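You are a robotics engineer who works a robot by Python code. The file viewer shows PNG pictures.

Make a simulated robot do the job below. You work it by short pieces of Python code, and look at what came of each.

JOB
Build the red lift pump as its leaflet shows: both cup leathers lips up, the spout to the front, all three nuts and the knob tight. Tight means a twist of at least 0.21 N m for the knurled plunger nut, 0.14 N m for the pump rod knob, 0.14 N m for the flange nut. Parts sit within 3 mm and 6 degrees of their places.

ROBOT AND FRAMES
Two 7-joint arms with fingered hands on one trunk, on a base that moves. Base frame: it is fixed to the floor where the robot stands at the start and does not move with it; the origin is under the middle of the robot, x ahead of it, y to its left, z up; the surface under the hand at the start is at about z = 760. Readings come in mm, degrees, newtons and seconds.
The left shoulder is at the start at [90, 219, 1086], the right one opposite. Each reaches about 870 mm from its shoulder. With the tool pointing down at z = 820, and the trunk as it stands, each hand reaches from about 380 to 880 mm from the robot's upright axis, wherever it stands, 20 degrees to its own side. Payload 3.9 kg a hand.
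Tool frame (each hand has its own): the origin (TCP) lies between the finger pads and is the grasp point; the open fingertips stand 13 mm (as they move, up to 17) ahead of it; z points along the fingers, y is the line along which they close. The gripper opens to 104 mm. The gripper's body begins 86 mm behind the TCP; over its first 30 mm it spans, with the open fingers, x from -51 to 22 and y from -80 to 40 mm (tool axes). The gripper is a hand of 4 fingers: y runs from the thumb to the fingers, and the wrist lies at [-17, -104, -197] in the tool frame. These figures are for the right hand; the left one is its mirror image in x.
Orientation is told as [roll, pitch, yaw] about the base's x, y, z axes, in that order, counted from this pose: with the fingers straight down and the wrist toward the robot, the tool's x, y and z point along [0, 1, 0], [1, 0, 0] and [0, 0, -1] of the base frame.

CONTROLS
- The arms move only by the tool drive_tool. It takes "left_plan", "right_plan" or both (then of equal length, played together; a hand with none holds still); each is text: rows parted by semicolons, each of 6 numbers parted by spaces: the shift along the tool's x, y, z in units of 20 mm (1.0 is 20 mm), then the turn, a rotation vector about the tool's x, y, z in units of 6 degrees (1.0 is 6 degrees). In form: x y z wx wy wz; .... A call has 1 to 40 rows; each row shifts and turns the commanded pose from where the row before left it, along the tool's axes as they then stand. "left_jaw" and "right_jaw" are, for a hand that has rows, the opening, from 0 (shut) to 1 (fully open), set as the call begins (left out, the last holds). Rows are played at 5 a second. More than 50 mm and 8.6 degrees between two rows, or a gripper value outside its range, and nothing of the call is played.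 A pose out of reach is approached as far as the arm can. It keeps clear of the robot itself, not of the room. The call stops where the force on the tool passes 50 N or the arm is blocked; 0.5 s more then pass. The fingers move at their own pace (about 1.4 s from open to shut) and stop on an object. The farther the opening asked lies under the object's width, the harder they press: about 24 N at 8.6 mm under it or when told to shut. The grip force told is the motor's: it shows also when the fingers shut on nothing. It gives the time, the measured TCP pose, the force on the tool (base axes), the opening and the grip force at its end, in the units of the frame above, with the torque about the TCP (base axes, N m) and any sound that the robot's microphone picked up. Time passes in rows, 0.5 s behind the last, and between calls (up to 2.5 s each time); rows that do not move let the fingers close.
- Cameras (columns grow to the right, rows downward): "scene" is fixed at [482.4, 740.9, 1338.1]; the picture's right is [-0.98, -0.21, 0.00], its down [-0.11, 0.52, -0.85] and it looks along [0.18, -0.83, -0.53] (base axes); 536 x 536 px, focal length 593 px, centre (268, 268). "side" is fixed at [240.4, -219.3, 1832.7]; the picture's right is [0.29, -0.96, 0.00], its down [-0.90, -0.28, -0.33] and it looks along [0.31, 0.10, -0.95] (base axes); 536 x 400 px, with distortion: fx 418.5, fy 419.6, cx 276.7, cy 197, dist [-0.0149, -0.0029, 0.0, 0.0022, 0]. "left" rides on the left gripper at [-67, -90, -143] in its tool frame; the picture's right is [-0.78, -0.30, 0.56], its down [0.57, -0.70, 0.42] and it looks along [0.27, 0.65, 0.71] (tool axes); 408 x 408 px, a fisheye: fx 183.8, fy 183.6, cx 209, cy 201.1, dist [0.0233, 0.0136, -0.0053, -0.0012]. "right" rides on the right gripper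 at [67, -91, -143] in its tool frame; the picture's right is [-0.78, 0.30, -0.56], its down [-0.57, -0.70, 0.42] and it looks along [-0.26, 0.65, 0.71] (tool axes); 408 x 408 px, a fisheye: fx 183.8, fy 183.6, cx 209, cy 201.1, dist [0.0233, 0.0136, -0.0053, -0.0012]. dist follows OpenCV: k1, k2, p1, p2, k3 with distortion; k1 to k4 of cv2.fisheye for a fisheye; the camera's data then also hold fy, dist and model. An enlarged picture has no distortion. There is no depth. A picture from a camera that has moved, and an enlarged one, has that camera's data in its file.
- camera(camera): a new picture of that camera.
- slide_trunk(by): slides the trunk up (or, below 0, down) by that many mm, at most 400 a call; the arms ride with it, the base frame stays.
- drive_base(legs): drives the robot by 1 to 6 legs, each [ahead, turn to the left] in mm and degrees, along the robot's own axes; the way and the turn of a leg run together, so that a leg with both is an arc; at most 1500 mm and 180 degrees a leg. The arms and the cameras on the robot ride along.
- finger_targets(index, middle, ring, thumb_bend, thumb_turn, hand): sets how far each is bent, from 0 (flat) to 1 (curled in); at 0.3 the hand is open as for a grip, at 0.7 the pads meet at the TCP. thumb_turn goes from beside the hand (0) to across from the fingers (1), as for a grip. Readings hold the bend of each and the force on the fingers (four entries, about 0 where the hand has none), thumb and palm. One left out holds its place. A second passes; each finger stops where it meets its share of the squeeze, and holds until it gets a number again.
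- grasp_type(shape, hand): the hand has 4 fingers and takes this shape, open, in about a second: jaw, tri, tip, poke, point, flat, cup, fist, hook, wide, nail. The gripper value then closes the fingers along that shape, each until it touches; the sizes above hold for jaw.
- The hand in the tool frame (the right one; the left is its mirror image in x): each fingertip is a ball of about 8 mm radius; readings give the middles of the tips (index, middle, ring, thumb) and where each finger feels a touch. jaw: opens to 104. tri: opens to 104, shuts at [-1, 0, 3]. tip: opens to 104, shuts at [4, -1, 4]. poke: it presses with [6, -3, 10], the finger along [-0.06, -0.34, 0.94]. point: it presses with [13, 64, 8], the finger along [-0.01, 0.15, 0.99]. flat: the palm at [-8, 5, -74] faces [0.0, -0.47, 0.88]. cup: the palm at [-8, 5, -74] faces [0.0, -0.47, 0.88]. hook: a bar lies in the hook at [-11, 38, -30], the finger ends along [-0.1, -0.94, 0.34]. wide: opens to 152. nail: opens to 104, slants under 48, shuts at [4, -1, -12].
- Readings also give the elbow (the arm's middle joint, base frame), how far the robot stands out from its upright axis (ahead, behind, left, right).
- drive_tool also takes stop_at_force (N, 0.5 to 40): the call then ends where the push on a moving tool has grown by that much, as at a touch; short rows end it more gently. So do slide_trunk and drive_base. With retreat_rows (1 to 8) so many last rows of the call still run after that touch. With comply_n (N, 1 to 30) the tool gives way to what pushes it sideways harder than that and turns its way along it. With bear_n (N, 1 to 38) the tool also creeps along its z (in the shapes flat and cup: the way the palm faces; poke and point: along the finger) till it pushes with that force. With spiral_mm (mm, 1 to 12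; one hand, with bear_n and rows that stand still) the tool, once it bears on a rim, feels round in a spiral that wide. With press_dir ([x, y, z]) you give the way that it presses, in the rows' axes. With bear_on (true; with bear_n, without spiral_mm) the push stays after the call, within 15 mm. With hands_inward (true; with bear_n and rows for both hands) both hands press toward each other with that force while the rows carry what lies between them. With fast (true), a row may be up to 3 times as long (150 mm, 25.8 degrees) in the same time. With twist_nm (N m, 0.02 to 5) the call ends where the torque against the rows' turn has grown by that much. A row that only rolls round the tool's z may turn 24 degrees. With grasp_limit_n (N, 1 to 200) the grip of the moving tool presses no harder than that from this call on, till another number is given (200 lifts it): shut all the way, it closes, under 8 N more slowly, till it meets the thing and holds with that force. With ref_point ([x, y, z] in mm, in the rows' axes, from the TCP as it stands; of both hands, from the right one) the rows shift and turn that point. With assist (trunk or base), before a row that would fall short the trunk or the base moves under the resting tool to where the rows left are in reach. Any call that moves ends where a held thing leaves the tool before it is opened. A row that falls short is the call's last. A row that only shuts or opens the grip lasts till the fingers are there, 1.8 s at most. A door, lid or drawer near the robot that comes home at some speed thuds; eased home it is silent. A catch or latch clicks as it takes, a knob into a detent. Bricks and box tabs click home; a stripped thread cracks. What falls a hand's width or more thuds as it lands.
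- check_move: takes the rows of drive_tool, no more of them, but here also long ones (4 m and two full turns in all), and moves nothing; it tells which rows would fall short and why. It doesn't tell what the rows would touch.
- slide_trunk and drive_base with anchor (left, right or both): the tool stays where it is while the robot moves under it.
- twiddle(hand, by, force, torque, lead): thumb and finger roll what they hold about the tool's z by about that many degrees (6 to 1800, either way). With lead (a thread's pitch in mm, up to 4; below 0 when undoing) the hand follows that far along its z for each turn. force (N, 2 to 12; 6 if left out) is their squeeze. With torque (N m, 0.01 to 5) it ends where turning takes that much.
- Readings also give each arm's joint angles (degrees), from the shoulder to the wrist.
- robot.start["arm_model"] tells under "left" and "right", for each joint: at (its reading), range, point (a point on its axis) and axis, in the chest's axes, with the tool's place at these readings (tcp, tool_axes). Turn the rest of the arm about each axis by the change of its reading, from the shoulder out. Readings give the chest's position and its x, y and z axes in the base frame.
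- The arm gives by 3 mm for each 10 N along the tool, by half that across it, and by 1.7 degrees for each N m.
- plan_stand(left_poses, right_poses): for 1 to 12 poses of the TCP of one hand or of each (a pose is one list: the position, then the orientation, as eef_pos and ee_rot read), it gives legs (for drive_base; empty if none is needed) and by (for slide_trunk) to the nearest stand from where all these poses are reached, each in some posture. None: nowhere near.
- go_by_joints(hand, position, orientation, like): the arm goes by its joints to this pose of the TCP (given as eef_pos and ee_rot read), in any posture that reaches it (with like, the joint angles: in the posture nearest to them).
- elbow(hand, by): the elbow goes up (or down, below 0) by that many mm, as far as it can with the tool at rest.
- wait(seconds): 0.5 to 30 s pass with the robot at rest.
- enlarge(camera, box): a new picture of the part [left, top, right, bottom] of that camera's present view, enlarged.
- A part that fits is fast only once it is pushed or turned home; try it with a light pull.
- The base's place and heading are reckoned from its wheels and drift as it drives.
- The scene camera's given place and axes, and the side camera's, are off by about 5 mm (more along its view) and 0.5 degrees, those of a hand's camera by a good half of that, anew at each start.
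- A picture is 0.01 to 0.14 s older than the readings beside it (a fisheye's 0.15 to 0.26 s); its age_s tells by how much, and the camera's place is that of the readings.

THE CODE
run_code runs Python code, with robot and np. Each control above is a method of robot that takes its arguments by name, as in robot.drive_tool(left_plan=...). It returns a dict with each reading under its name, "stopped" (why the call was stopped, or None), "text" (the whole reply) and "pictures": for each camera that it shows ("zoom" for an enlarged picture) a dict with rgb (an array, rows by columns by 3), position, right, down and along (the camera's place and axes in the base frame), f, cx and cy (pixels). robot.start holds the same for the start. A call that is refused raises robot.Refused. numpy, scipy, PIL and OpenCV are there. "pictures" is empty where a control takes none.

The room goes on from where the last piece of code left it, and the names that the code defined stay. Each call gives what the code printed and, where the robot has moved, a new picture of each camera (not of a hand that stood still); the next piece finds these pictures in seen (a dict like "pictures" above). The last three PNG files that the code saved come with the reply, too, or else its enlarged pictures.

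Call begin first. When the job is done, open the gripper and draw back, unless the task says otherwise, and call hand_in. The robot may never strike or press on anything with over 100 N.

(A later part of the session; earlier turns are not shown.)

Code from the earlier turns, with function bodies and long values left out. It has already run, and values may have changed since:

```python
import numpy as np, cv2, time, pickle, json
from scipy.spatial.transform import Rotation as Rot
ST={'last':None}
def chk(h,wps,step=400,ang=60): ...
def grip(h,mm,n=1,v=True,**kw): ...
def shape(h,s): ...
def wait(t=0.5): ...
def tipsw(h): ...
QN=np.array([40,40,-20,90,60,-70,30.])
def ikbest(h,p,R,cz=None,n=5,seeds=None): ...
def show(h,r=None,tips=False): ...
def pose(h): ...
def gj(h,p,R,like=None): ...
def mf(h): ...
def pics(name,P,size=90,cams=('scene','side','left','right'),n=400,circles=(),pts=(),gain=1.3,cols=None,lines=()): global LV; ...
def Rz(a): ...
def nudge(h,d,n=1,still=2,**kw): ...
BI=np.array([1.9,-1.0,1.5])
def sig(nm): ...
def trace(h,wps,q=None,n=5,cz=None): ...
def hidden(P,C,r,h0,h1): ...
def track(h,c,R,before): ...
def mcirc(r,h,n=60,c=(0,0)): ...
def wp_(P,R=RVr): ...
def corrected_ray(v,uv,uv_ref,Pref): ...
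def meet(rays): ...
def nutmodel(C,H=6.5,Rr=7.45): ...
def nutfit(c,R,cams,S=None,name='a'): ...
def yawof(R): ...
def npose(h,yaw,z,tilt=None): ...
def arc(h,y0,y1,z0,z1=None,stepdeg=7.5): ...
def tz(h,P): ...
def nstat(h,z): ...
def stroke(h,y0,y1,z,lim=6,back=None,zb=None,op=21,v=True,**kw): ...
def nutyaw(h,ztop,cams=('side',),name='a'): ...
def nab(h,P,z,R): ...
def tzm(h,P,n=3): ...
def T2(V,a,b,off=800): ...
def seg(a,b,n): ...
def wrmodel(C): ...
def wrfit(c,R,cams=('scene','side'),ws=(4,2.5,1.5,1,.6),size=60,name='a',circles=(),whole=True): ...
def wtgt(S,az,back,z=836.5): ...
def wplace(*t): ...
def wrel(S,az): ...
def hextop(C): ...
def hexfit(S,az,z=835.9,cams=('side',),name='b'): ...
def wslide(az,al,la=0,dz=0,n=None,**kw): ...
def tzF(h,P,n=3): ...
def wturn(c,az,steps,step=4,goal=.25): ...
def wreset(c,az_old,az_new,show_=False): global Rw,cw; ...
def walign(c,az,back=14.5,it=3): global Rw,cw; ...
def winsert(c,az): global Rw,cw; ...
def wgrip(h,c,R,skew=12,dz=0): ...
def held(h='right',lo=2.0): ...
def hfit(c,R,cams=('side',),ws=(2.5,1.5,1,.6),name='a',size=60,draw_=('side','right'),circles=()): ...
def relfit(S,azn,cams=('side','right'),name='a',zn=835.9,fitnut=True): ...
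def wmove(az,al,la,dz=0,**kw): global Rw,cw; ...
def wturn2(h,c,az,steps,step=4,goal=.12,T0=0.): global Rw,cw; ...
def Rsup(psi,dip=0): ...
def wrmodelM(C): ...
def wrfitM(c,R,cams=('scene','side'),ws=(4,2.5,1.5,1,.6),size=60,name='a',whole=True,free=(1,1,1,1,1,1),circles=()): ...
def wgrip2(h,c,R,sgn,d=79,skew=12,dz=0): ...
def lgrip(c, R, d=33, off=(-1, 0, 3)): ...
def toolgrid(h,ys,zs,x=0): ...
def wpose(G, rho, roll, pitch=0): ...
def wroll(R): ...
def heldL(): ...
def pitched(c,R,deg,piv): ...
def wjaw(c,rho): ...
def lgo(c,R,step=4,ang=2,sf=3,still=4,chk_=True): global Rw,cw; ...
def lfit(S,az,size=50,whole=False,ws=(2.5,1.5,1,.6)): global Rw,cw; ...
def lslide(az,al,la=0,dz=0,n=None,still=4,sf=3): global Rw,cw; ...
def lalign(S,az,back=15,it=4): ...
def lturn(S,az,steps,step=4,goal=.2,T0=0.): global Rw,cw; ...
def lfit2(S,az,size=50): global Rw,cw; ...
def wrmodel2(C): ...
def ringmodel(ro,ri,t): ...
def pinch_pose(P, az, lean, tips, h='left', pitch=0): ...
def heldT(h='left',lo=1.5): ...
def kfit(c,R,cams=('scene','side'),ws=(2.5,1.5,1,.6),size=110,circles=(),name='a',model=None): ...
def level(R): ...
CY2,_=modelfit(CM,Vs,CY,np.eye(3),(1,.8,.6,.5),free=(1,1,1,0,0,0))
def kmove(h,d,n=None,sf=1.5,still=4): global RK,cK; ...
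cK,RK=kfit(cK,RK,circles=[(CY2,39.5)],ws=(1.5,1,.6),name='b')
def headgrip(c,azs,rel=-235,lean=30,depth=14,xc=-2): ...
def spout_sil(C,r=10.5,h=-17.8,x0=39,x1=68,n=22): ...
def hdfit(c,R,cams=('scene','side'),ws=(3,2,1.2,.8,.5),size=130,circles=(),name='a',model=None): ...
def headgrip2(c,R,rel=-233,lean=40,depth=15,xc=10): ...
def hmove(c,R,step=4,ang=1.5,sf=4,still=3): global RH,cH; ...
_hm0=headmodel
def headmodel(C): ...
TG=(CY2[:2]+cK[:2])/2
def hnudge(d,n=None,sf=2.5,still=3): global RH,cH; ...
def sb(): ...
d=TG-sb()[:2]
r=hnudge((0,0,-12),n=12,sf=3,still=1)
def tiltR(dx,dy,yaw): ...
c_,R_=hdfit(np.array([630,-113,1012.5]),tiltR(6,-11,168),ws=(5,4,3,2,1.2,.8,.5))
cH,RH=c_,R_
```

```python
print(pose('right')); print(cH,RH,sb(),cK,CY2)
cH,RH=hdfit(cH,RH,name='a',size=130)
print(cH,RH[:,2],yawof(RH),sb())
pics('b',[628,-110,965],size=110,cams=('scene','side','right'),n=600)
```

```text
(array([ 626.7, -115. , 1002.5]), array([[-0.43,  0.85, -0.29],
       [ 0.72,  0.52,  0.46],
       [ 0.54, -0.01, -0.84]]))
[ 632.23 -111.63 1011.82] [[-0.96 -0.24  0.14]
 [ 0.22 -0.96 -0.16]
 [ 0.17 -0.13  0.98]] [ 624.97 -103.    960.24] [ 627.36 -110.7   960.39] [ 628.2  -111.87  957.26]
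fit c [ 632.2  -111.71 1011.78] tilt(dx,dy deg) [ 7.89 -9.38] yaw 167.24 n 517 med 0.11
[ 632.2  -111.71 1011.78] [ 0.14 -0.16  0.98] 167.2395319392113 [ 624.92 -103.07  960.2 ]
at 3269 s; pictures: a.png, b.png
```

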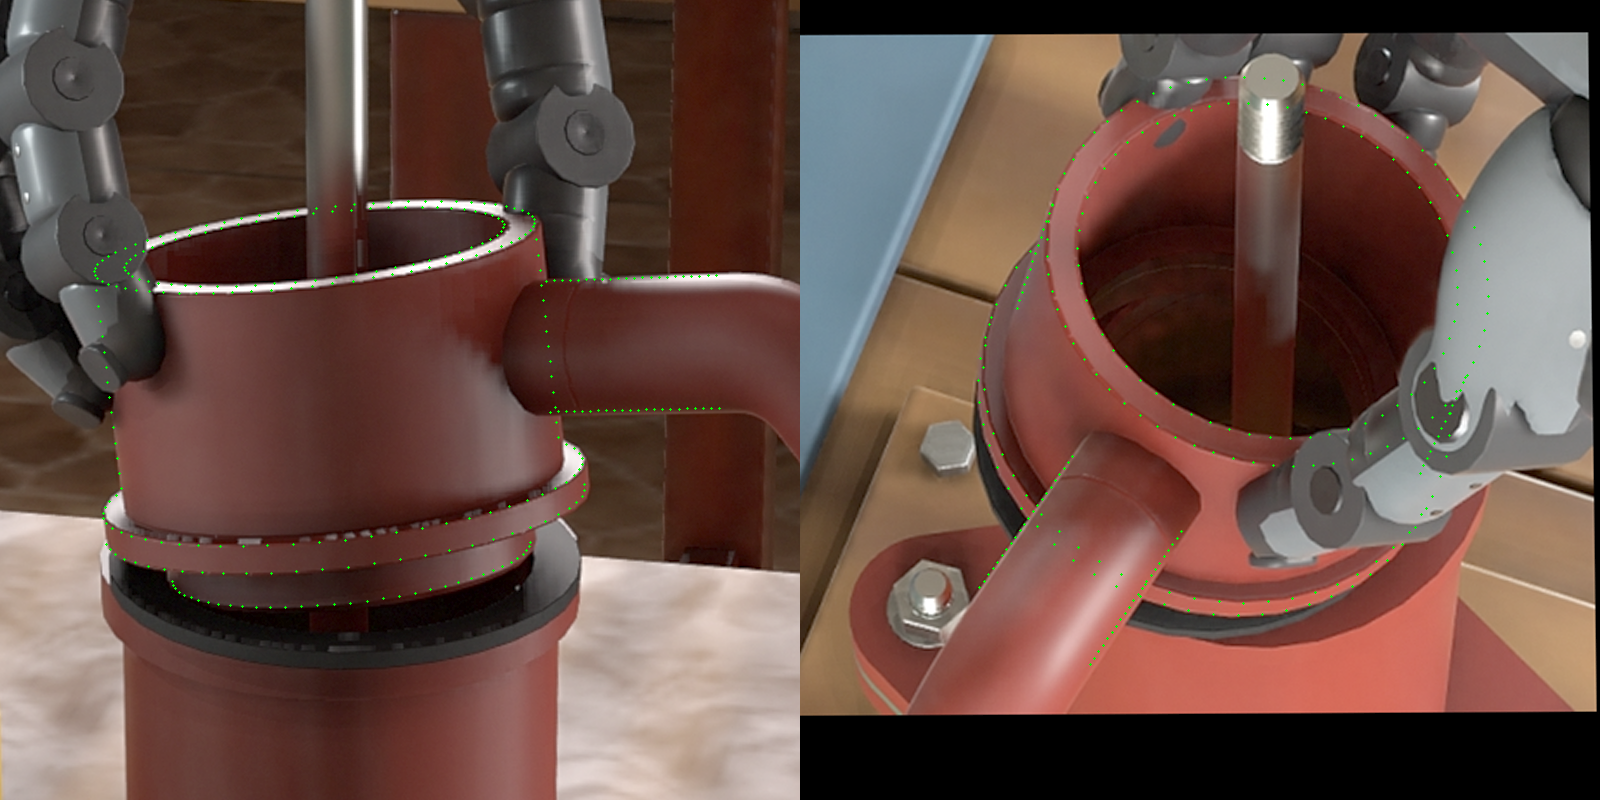

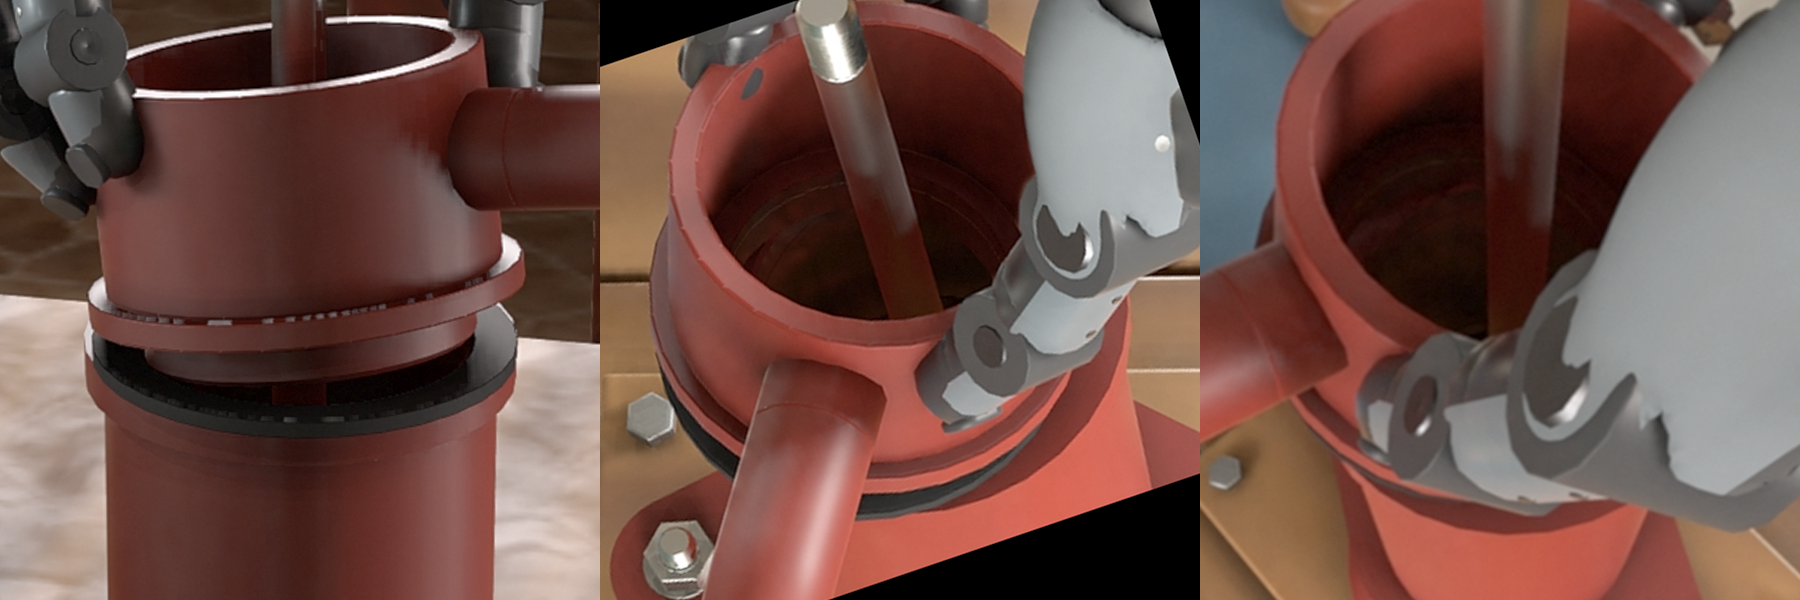

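```python
r=wait(1); print(r['text'][:1500])
r=hnudge([0,0,1.5],n=2,sf=6,still=4); show(r)
cH,RH=hdfit(cH,RH,name='a',size=130); print(sb())
```

```text
clock: 3269.9
left_eef_pos: [398.7, 601.4, 1000.9]
left_ee_rot: [0.0, 0.1, 59.7]
left_contact_force: [-0.3, 0.5, 0.1]
left_mean force: [-0.12, 0.07, -0.01]
left_torque: [0.03, -0.01, -0.01]
left_gripper_width: 91.2
left_finger_force: 0.0
left_shape: tip
left_bend: [0.36, 0.93, 0.95, 0.34, 0.98]
left_finger forces: [0.0, 0.1, 0.0, 0.0, 0.0, 0.0]
left_fingertips: [[-12.7, 51.4, 4.5], [10.7, -2.9, -45.1], [29.8, -7.4, -54.1], [0.4, -53.9, 3.1]]
left_joint angles: [109.5, 132.6, -121.0, 105.6, -116.4, 60.7, -118.7]
left_elbow: [-1.0, 490.0, 1275.9]
right_eef_pos: [625.3, -112.6, 1001.1]
right_ee_rot: [33.4, 0.9, 31.4]
right_contact_force: [-1.1, -0.4, 3.7]
right_mean force: [-1.01, -2.35, 3.41]
right_torque: [-0.03, 0.07, 0.01]
right_gripper_width: 55.3
right_finger_force: 23.7
right_shape: jaw
right_bend: [0.45, 0.44, 0.53, 0.55, 0.96]
right_finger forces: [10.0, 5.0, 0.0, 0.1, 19.0, 0.0]
right_fingertips: [[11.1, 41.6, 4.3], [-10.8, 40.9, 4.1], [-32.2, 30.0, 0.4], [6.5, -32.8, 3.2]]
right_touch: [[10.5, 37.2, 3.8], [-11.4, 38.0, 3.6], -, [5.5, -32.1, 3.5]]
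right_joint angles: [60.6, 62.6, -57.4, 92.6, 109.9, -49.1, 10.7]
right_elbow: [288.2, -429.3, 1186.6]
trunk travel left (down, up): [-666.0, 274.0]
robot x, y, heading: [-0.8, -0.2, -0.2]
stands out: [705.0, 235.0, 656.0, 499.0]
chest position: [-1.3, -0.4, 1213.3]
chest axes: [[1.0, -0.0018, 0.0006], [0.0018, 1.0, 0.0003], [-0.0006, -0.0003, 1.0]]
stops so far: 2, the hardest at 79 N
  >> stopped in row 1 (right hand): the force on the tool changed by as much as was asked; the commanded pose now lies on the row's line, as far along as the tool got
Traceback (most recent call last):
  File "code521", line 2, in <module>
    r=hnudge([0,0,1.5],n=2,sf=6,still=4); show(r)
                                          ~~~~^^^
  File "code21", line 9, in show
    s=f"{h[0]} t={r.get('clock')} p={r[h+'_eef_pos']} rpy={r[h+'_ee_rot']} F={r[h+'_contact_force']} T={r[h+'_torque']} w={r[h+'_gripper_width']} g={r[h+'_finger_force']} ff={r[h+'_finger forces']} {margin(h)}"
         ~^^^
KeyError: 0
at 3271 s; pictures: scene, right, side
```

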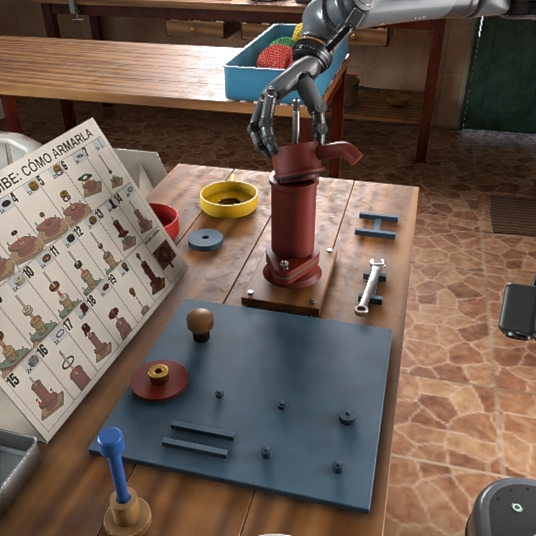

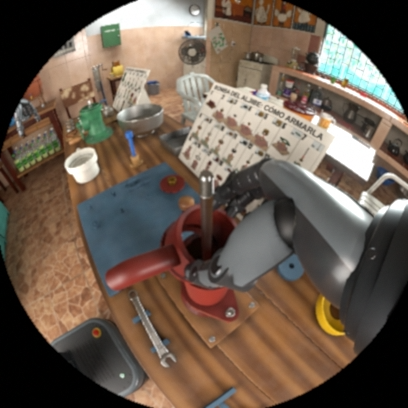

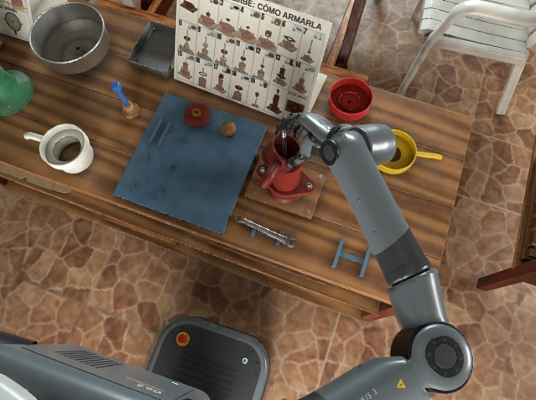

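```python
def st(h='right',s=1):
    r=wait(s); print('F',r[h+'_mean force'],'T',r[h+'_torque'],'w',r[h+'_gripper_width'],'ff',r[h+'_finger forces'],'tips',r[h+'_fingertips'],'touch',r.get(h+'_touch'),'p',r[h+'_eef_pos'],r[h+'_ee_rot'],'cmd',pose(h)[0]); return r
r=st()
cH,RH=hdfit(cH,RH,name='a',size=130); print(sb())
```

```text
F [-1.83, -3.74, 5.79] T [-0.3, -0.17, -0.31] w 55.5 ff [0.0, 0.0, 0.1, 0.0, 0.0, 0.0] tips [[10.2, 40.8, 3.3], [-11.2, 43.1, 3.8], [-32.8, 35.3, 0.8], [-0.2, -34.2, 2.9]] touch None p [624.2, -113.5, 1007.2] [33.3, 0.6, 31.6] cmd [ 624.2 -115.4 1005.9]
fit c [ 629.55 -111.77 1016.05] tilt(dx,dy deg) [ 10.64 -11.48] yaw 168.28 n 449 med 0.12
[ 619.75 -101.19  965.25]
at 3273 s; pictures: scene, side, a.png
```

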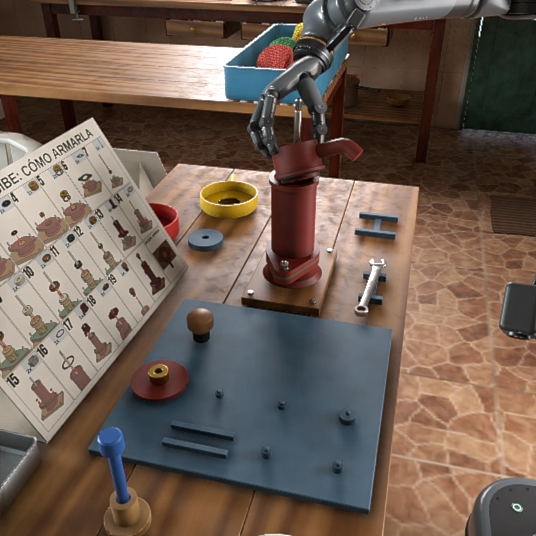

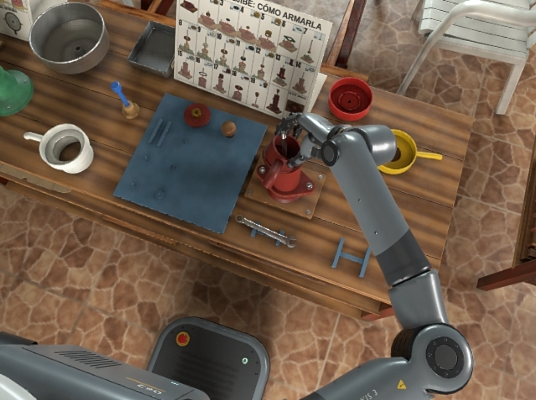

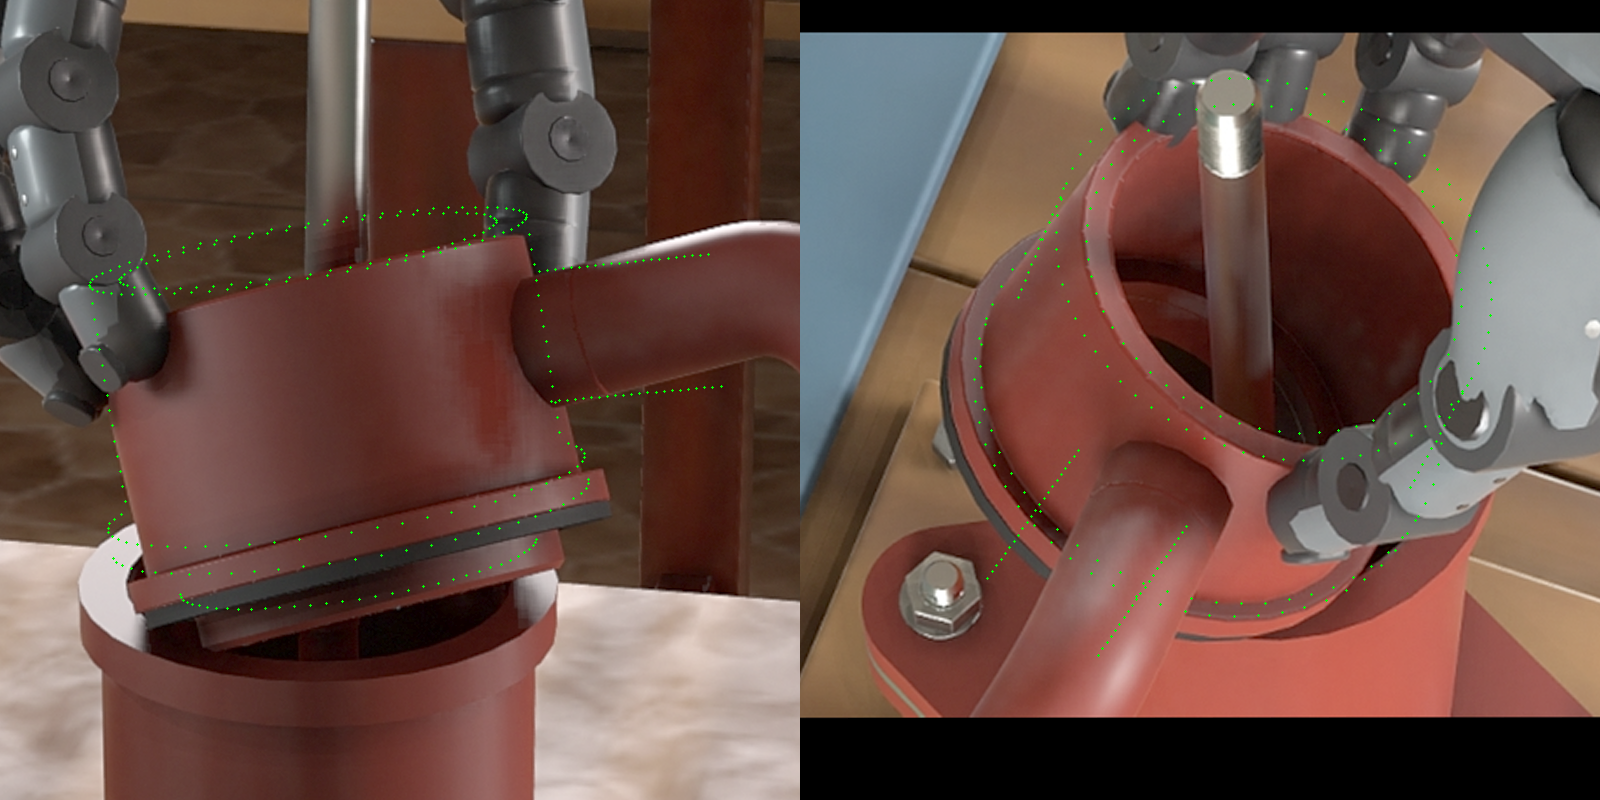

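```python
r=st(s=0.5)
pics('a',[628,-110,985],size=150,cams=('scene','side','right'),n=600)
r=st(s=0.5)
pics('b',[628,-110,985],size=150,cams=('scene','side','right'),n=600)
print(r['text'])
```

```text
F [-2.69, -3.45, 5.73] T [0.37, -1.09, 0.25] w 55.7 ff [0.1, 0.1, 0.0, 0.0, 0.1, 0.0] tips [[11.4, 40.6, 4.3], [-11.2, 43.1, 3.8], [-32.4, 33.8, 0.7], [0.9, -32.3, 3.1]] touch None p [625.1, -113.7, 1006.4] [33.3, 0.7, 31.7] cmd [ 624.2 -115.4 1005.9]
F [-3.2, -4.34, 5.04] T [-0.15, -0.05, -0.12] w 55.6 ff [0.1, 0.1, 0.0, 0.0, 0.0, 0.0] tips [[11.4, 40.6, 4.3], [-11.2, 43.1, 3.8], [-33.3, 34.6, 0.0], [0.9, -32.3, 3.1]] touch None p [623.3, -114.1, 1005.0] [33.3, 0.6, 31.7] cmd [ 624.2 -115.4 1005.9]
clock: 3275.4
left_eef_pos: [397.5, 601.6, 1000.5]
left_ee_rot: [0.0, 0.1, 59.7]
left_contact_force: [1.0, 0.9, -0.5]
left_mean force: [0.23, 0.07, -0.01]
left_torque: [-0.02, -0.01, 0.0]
left_gripper_width: 91.2
left_finger_force: 0.0
left_shape: tip
left_bend: [0.36, 0.93, 0.95, 0.34, 0.98]
left_finger forces: [0.0, 0.0, 0.0, 0.0, 0.0, 0.0]
left_fingertips: [[-12.7, 51.4, 4.5], [10.7, -2.9, -45.1], [29.8, -7.4, -54.1], [0.4, -53.9, 3.1]]
left_joint angles: [109.5, 132.6, -121.0, 105.6, -116.4, 60.7, -118.7]
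left_elbow: [-1.0, 490.0, 1275.9]
right_eef_pos: [623.3, -114.1, 1005.0]
right_ee_rot: [33.3, 0.6, 31.7]
right_contact_force: [0.1, -1.0, 1.8]
right_mean force: [-3.2, -4.34, 5.04]
right_torque: [-0.15, -0.05, -0.12]
right_gripper_width: 55.6
right_finger_force: 23.8
right_shape: jaw
right_bend: [0.44, 0.43, 0.5, 0.58, 1.0]
right_finger forces: [0.1, 0.1, 0.0, 0.0, 0.0, 0.0]
right_fingertips: [[11.4, 40.6, 4.3], [-11.2, 43.1, 3.8], [-33.3, 34.6, 0.0], [0.9, -32.3, 3.1]]
right_joint angles: [60.7, 62.8, -57.0, 92.8, 110.2, -49.4, 10.4]
right_elbow: [287.7, -426.8, 1191.3]
trunk travel left (down, up): [-666.0, 274.0]
robot x, y, heading: [-0.8, -0.2, -0.2]
stands out: [707.0, 235.0, 656.0, 500.0]
chest position: [-0.9, -1.0, 1213.8]
chest axes: [[1.0, -0.0018, 0.0009], [0.0018, 1.0, 0.0003], [-0.0009, -0.0003, 1.0]]
stops so far: 2, the hardest at 79 N
at 3277 s; pictures: scene, side, a.png, b.png
```

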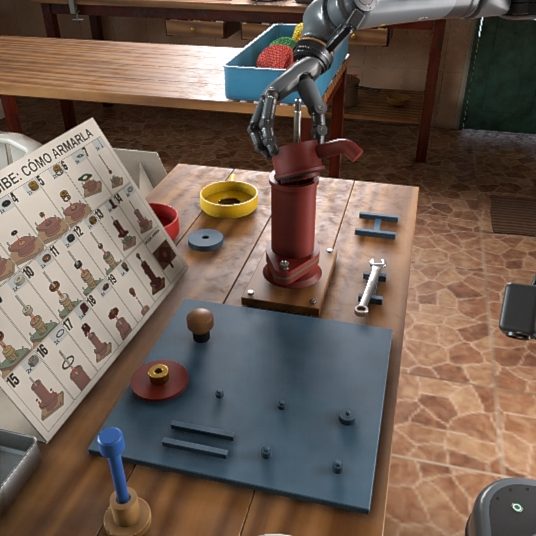

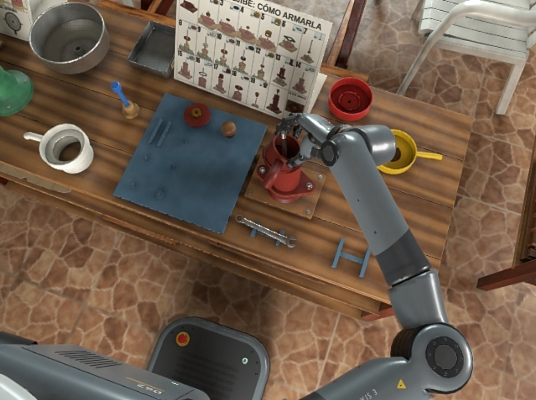

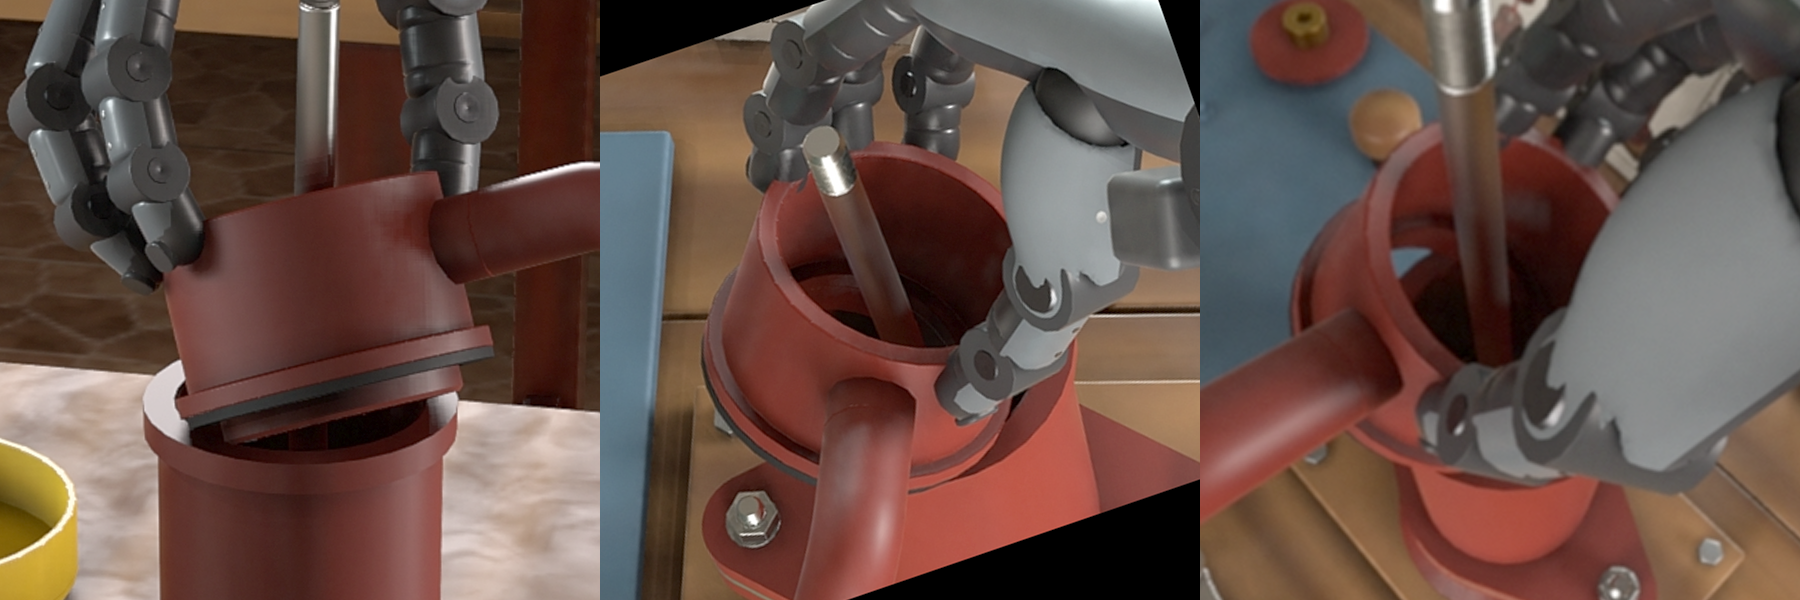

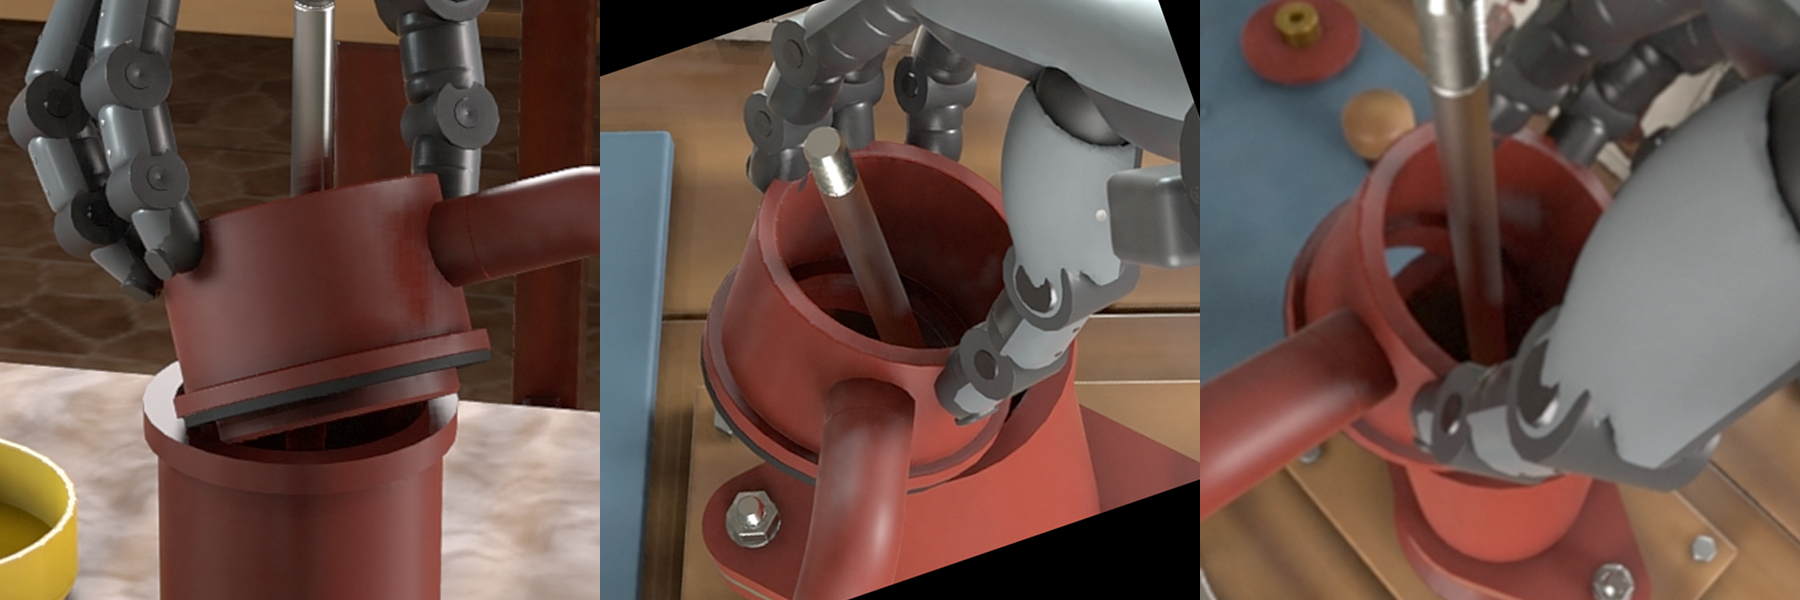

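```python
c0=np.array([634,-118,1008.]); R0_=tiltR(14,-24,170)
cH,RH=hdfit(c0,R0_,ws=(6,4,3,2,1.2,.8,.5),name='a',size=130); print(sb())
T=tipsw('right'); print(T)
for t in T:
    q=RH.T@(t+BI-cH); print(np.round(q,1), 'r',np.hypot(q[0],q[1]).round(1),'az',np.degrees(np.arctan2(q[1],q[0])).round(0))
```

```text
fit c [ 630.31 -113.08 1009.14] tilt(dx,dy deg) [ 15.93 -20.08] yaw 177.1 n 525 med 0.09
[615.63 -94.58 961.91]
[[ 652.63  -84.03 1008.  ]
 [ 664.64  -99.15  995.97]
 [ 668.02 -121.19  987.14]
 [ 595.36 -130.2  1004.25]]
[-21.5 -30.1  -2.8] r 37.0 az -126.0
[-37.4 -13.9  -4.9] r 39.9 az -160.0
[-44.4   9.   -4.1] r 45.3 az 169.0
[29.4 23.1 -5.9] r 37.4 az 38.0
at 3277 s; pictures: a.png
```

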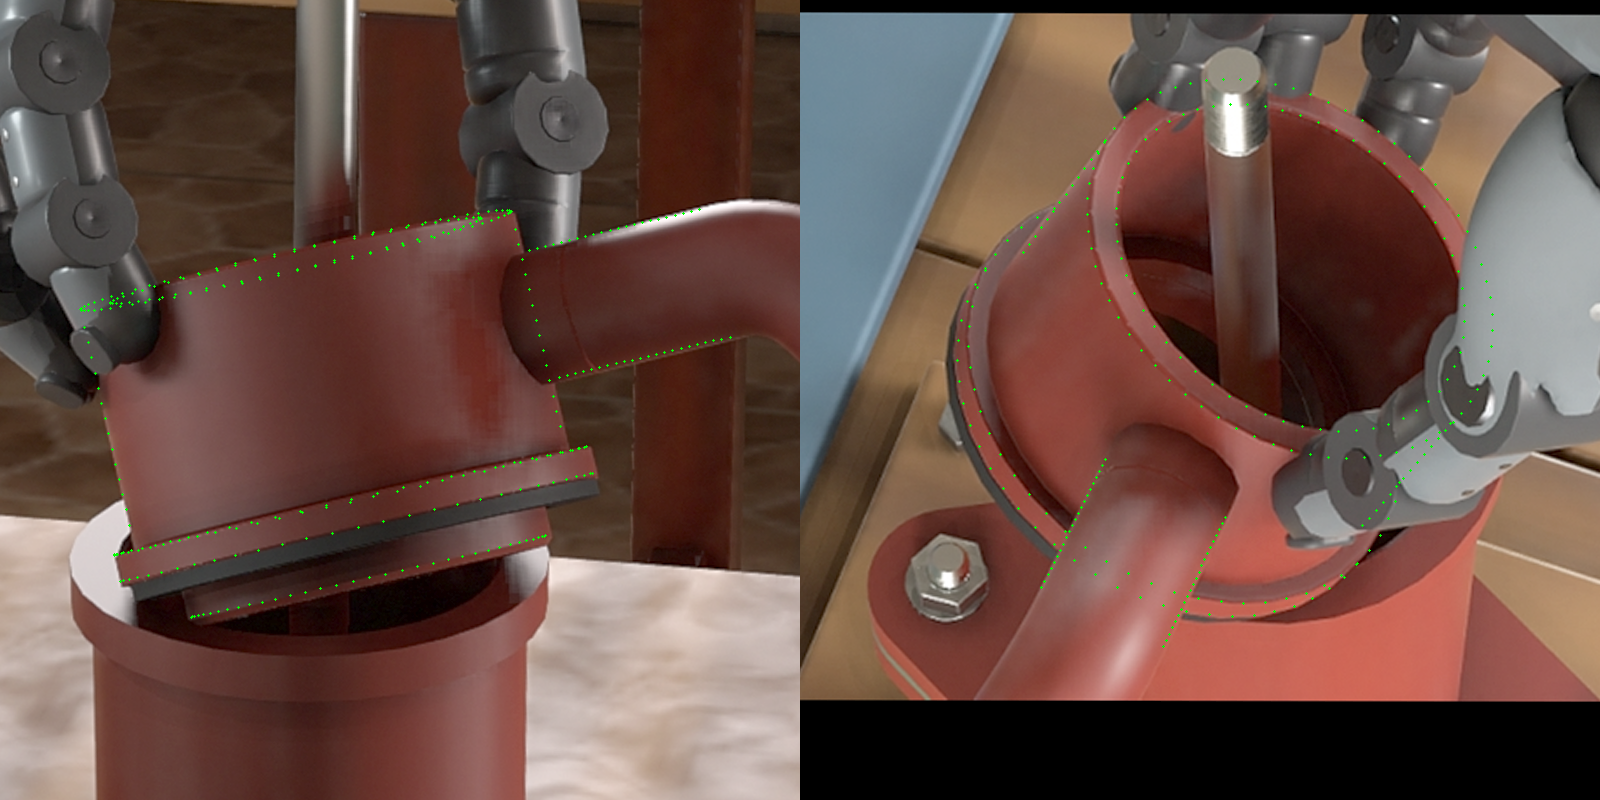

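```python
import inspect
P=cH+RH@[55,0,-22]
pts=[cH+RH@[x,0,-17.8] for x in (40,50,60,70,80,90,100)]+[cH+RH@[x,0,-37.8] for x in (70,80,90,100,110)]
pics('a',P,size=170,cams=('scene','side'),n=800,pts=pts)
rr=robot.camera(camera='side'); print(rr.keys()); print(rr['text'][:300])
```

```text
dict_keys(['stopped', 'text', 'taken', 'pictures'])
taken
at 3277 s; pictures: a.png
```

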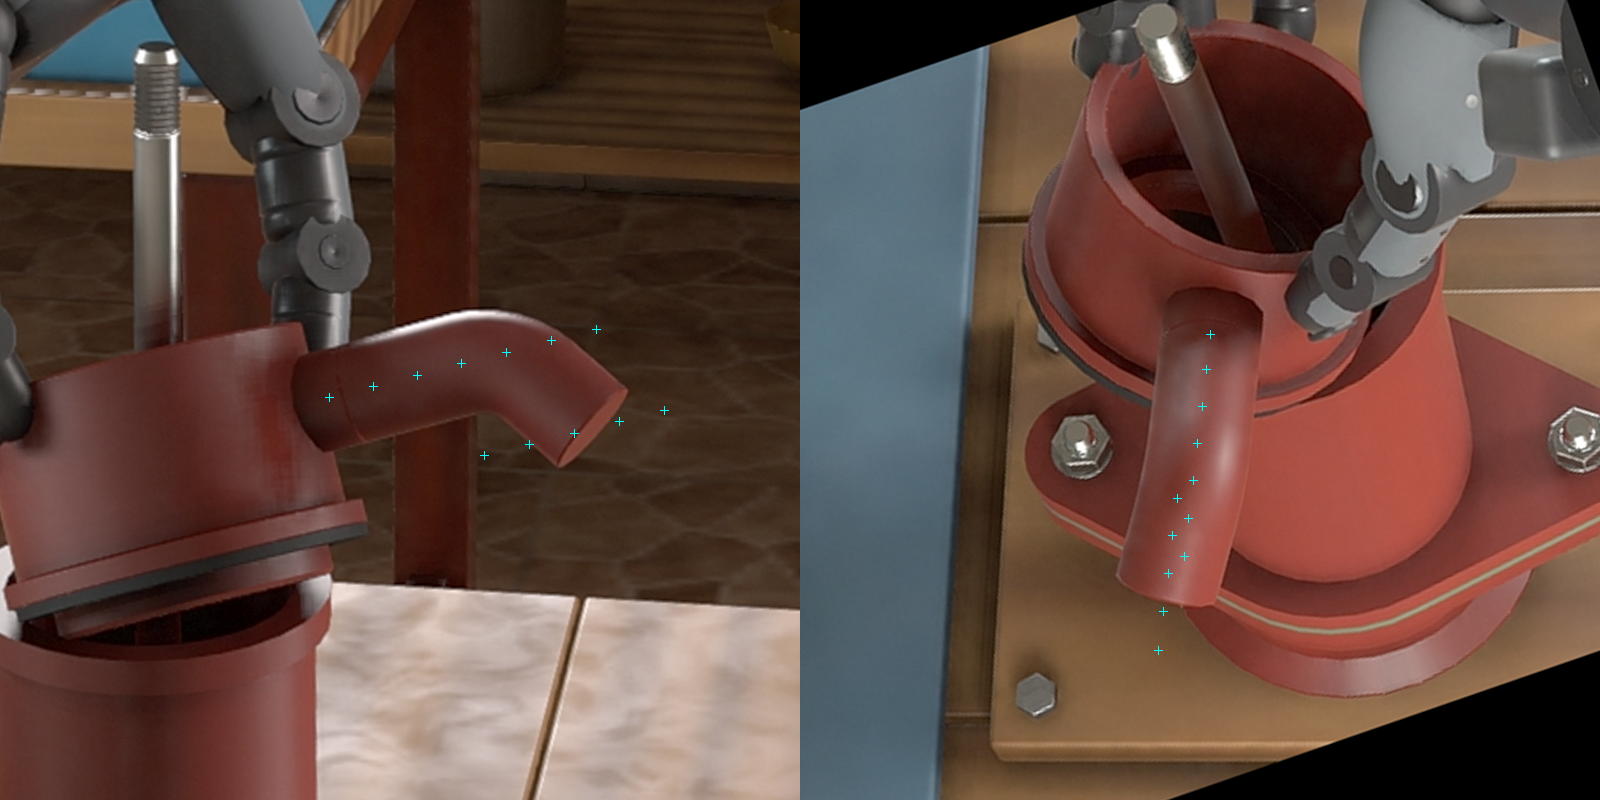

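```python
def spoutpose(c,R,phi,r=60,back=0,yaw=0):
    A=np.c_[-R[:,0],R[:,2],R[:,1]]
    A=A@Rot.from_euler('x',phi,degrees=True).as_matrix()@Rot.from_euler('y',yaw,degrees=True).as_matrix()
    return c+R@[r,0,-17.8]-BI-A@[0,0,3+back],A
print(np.linalg.det(spoutpose(cH,RH,0)[1]))
ql=ST['last']['left_joint angles']
for phi in (-20,0,20,40,60):
    for yw in (0,-15,15):
        p,A=spoutpose(cH,RH,phi,yaw=yw)
        o=ikbest('left',p,A,seeds=[ql,QN,[30,40,0,80,-90,70,-90],[40,40,-30,80,90,-70,0],[40,40,0,80,-60,60,100],[40,80,-60,90,-90,40,0]])
        print(phi,yw,'z',A[:,2].round(2),'wrist',(p+A@[17,-104,-197]).round(0),[(round(m),np.round(q).astype(int).tolist(),np.round(el).astype(int).tolist()) for m,q,el in o[:2]])
print([ (j['range']) for j in robot.start['arm_model']['left']['joints']] if 'joints' in robot.start['arm_model']['left'] else robot.start['arm_model']['left'].keys())
```

```text
1.0000000000000002
-20 0 z [-0.05 -1.    0.01] wrist [560.  97. 905.] [(37, [35, 14, -49, 58, 1, 65, 66], [260, 251, 991]), (32, [70, 25, -105, 47, -113, -83, -123], [360, 259, 1131])]
-20 -15 z [-0.29 -0.95  0.09] wrist [608.  83. 889.] [(24, [51, 5, -65, 26, 17, 91, 72], [309, 184, 1039]), (20, [50, 2, -54, 22, 6, 92, 75], [305, 171, 1038])]
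-20 15 z [ 0.2  -0.98 -0.08] wrist [510.  97. 922.] [(41, [25, 18, -46, 76, 2, 45, 53], [218, 279, 968]), (27, [19, 4, -28, 70, -28, 50, 70], [190, 222, 948])]
0 0 z [-0.15 -0.94 -0.32] wrist [584. 120. 976.] [(46, [40, 23, -50, 62, -14, 57, 81], [284, 287, 1020]), (39, [81, 32, -108, 56, -125, -70, -116], [371, 279, 1192])]
0 -15 z [-0.39 -0.89 -0.23] wrist [631. 107. 956.] [(31, [48, 8, -40, 33, -24, 83, 90], [311, 208, 1039]), (25, [44, 2, -1, 52, 117, -86, -64], [297, 198, 1024])]
0 15 z [ 0.1  -0.92 -0.39] wrist [534. 120. 992.] [(50, [32, 27, -48, 80, -16, 37, 73], [250, 317, 1002]), (36, [25, 13, -29, 74, -47, 47, 89], [222, 262, 967])]
20 0 z [-0.24 -0.76 -0.61] wrist [ 609.  116. 1050.] [(51, [50, 28, -55, 62, -29, 57, 98], [317, 300, 1065]), (43, [44, 20, -38, 59, -48, 63, 105], [303, 272, 1036])]
20 -15 z [-0.48 -0.72 -0.5 ] wrist [ 655.  105. 1027.] [(36, [57, 17, -57, 38, -23, 78, 100], [339, 236, 1080]), (33, [55, 13, -46, 35, -35, 80, 102], [334, 224, 1071])]
20 15 z [ 0.01 -0.75 -0.67] wrist [ 558.  116. 1065.] [(58, [45, 35, -54, 79, -33, 38, 94], [295, 338, 1059]), (47, [36, 24, -35, 75, -59, 48, 106], [273, 299, 1014])]
40 0 z [-0.3  -0.49 -0.82] wrist [ 630.   85. 1119.] [(51, [62, 28, -60, 57, -42, 63, 112], [349, 284, 1117]), (47, [58, 24, -49, 55, -55, 68, 116], [342, 272, 1095])]
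40 -15 z [-0.53 -0.46 -0.71] wrist [ 675.   77. 1094.] [(29, [68, 16, -62, 31, -34, 82, 110], [361, 215, 1125]), (29, [61, 12, -25, 52, 109, -86, -44], [351, 216, 1102])]
40 15 z [-0.04 -0.49 -0.87] wrist [ 580.   86. 1134.] [(59, [59, 37, -61, 74, -50, 46, 113], [336, 328, 1120]), (53, [52, 30, -45, 71, -67, 54, 119], [323, 308, 1080])]
60 0 z [-0.32 -0.16 -0.93] wrist [ 645.   32. 1174.] [(41, [74, 23, -64, 46, -54, 74, 121], [372, 239, 1164]), (39, [72, 22, -60, 45, -59, 76, 122], [370, 236, 1156])]
60 -15 z [-0.55 -0.15 -0.82] wrist [ 690.   27. 1148.] [(22, [76, 9, -37, 38, 107, -93, -41], [370, 174, 1167]), (22, [75, 9, -36, 38, 106, -93, -41], [369, 173, 1165])]
60 15 z [-0.06 -0.17 -0.98] wrist [ 595.   34. 1188.] [(48, [71, 32, -64, 65, -64, 60, 124], [364, 287, 1165]), (46, [67, 29, -56, 64, -72, 64, 126], [361, 281, 1146])]
dict_keys(['at', 'range', 'point', 'axis', 'slides', 'tcp', 'tool_axes'])
at 3277 s; pictures: none, as the robot has not moved
```

```python
pS,AS=spoutpose(cH,RH,12,r=60,yaw=6)
p1=pS+np.array([-30,330,120])
o=ikbest('left',p1,AS,seeds=[[50,28,-55,62,-29,57,98],[45,60,-54,100,-33,38,94]]); print([(round(m),np.round(q).astype(int).tolist(),np.round(el).astype(int).tolist()) for m,q,el in o])
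trace('left',[],q=o[0][1])
r=gj('left',p1,AS,like=[float(x) for x in o[0][1]])
r=st('right',0.5); print(r['left_joint angles'],r['chest position'])
pics('a',[628,-110,985],size=150,cams=('scene','side'),n=600)
```

```text
[(38, [36, 74, -45, 79, -2, 77, 92], [203, 478, 1160]), (37, [33, 70, -38, 78, -7, 78, 96], [203, 474, 1143])]
l t=3281.9 p=[537.3, 228.9, 1132.5] rpy=[-26.0, -53.9, -66.0] F=[-0.9, 0.3, 0.5] T=[0.01, 0.0, -0.03] w=91.2 g=0.0 ff=[0.1, 0.0, 0.0, 0.1, 0.0, 0.0] j6:38
   q [38.9, 76.3, -50.6, 80.6, 2.1, 76.7, 89.3] elbow [201.4, 482.2, 1175.3]
F [-2.62, -3.31, 5.18] T [-0.08, -0.17, -0.09] w 55.7 ff [0.1, 0.0, 0.0, 0.0, 0.0, 0.0] tips [[11.4, 40.6, 4.3], [-11.2, 43.1, 3.8], [-32.7, 35.2, -0.1], [0.9, -32.3, 3.1]] touch None p [623.4, -114.3, 1005.3] [33.4, 0.6, 31.6] cmd [ 624.2 -115.4 1005.9]
[38.9, 76.3, -50.6, 80.6, 2.1, 76.7, 89.3] [-0.7, -1.6, 1213.9]
at 3283 s; pictures: scene, left, side, a.png
```

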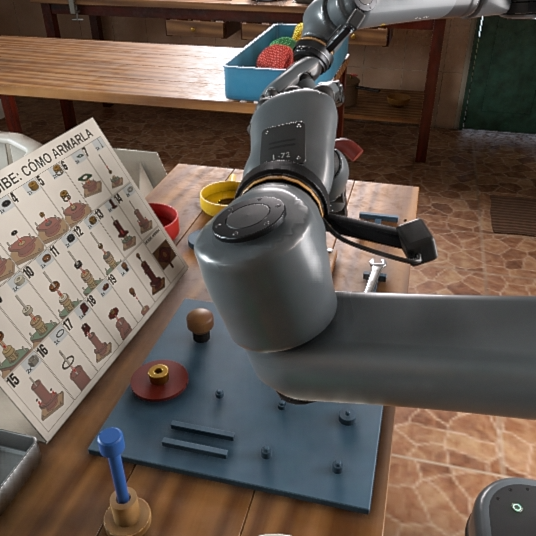

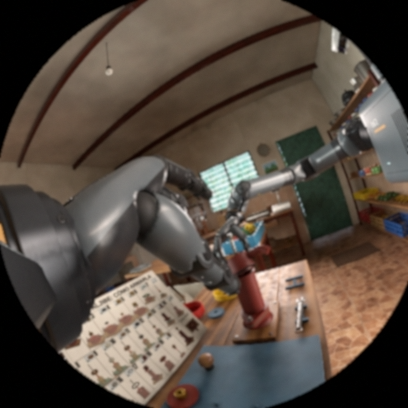

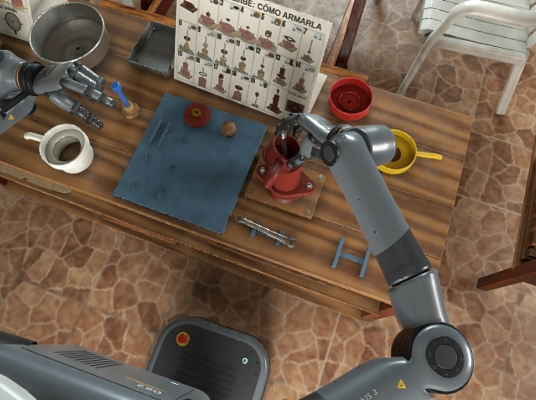

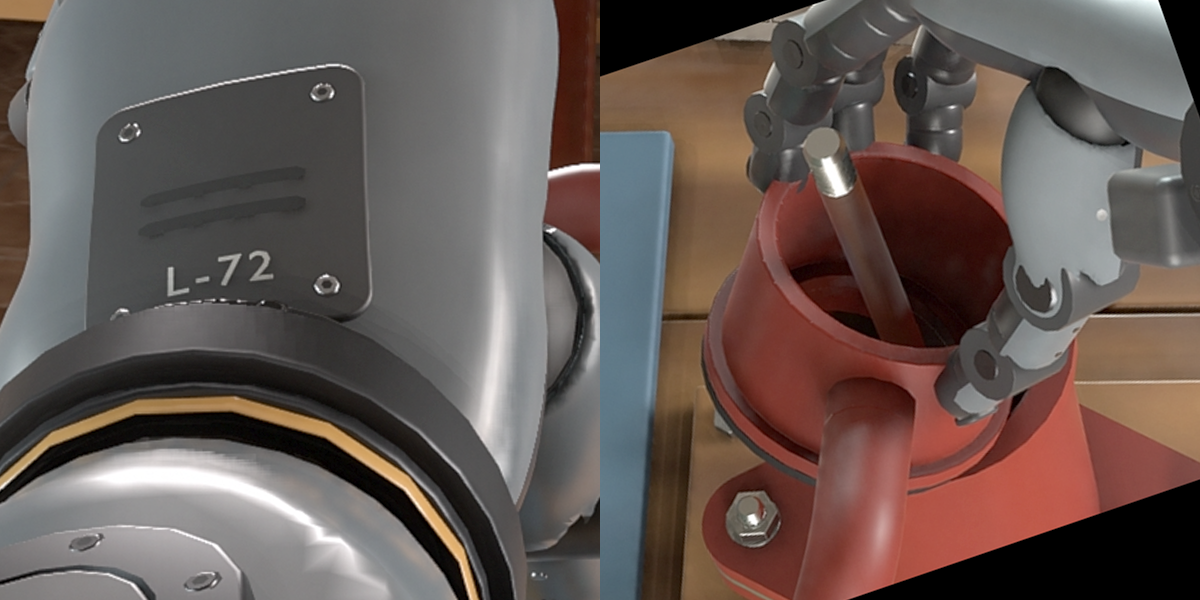

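```python
shape('left','tri'); r=grip('left',20,n=2,grasp_limit_n=15); tri20=np.array(ST['last']['left_fingertips']); print(tri20)
r=grip('left',46,n=2); tri46=np.array(ST['last']['left_fingertips']); print(tri46)
pS,AS=spoutpose(cH,RH,-8,r=61,yaw=8)
for T_ in (tri46,tri20):
    print([ (RH.T@(pS+BI+AS@t-cH)).round(1).tolist() for t in T_])
p2=pS-AS[:,2]*70
wps=[(p2+[0,120,30],AS),(p2,AS)]
t_=chk('left',wps); print(t_); trace('left',wps+[(pS,AS)])
```

```text
l t=3286.3 p=[537.4, 228.9, 1132.6] rpy=[-25.8, -54.0, -66.0] F=[-0.5, 0.5, -0.5] T=[0.03, 0.03, -0.01] w=19.2 g=0.1 ff=[0.0, 0.1, 0.1, 0.1, 0.0, 0.0] j6:38
   tips=[[-7.8, 17.8, 4.2], [11.4, 16.9, 4.3], [29.8, -7.4, -54.1], [0.6, -17.3, 3.1]] bend=[0.63, 0.62, 0.95, 0.63, 1.0]
[[ -7.8  17.8   4.2]
 [ 11.4  16.9   4.3]
 [ 29.8  -7.4 -54.1]
 [  0.6 -17.3   3.1]]
l t=3287.4 p=[537.2, 228.8, 1132.7] rpy=[-25.8, -54.0, -66.0] F=[0.1, 0.1, -0.2] T=[-0.01, 0.0, 0.0] w=44.3 g=0.0 ff=[0.0, 0.1, 0.0, 0.0, 0.0, 0.0] j6:38
   tips=[[-10.1, 30.9, 3.9], [11.3, 31.7, 4.1], [29.8, -7.4, -54.1], [0.1, -30.6, 3.0]] bend=[0.53, 0.52, 0.95, 0.54, 1.0]
[[-10.1  30.9   3.9]
 [ 11.3  31.7   4.1]
 [ 29.8  -7.4 -54.1]
 [  0.1 -30.6   3. ]]
[[70.9, -2.0, 13.1], [49.7, -4.9, 13.5], [39.4, -59.1, -33.6], [60.9, 4.2, -48.1]]
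[[68.6, -0.2, 0.1], [49.5, -2.6, -1.1], [39.4, -59.1, -33.6], [60.4, 2.4, -34.9]]
every row is in reach
left fingertips at the last pose, as now bent (base frame): [[563.0, -43.0, 1059.0], [583.0, -41.0, 1053.0], [589.0, 25.0, 1025.0], [554.0, -28.0, 999.0]]
[ 564.   88. 1058.] [array([ 33.,  54., -53.,  85.,  13.,  60.,  69.]), np.float64(0.0), np.float64(55.0), array([ 228.,  427., 1076.])]
[ 564.  -32. 1028.] [array([ 35.,  39., -57.,  82.,  10.,  50.,  63.]), np.float64(0.0), np.float64(62.0), array([ 255.,  366., 1036.])]
[ 566. -100. 1012.] [array([ 38.,  29., -59.,  76.,   9.,  46.,  60.]), np.float64(0.0), np.float64(52.0), array([ 271.,  318., 1020.])]
at 3288 s; pictures: scene, left, side
```

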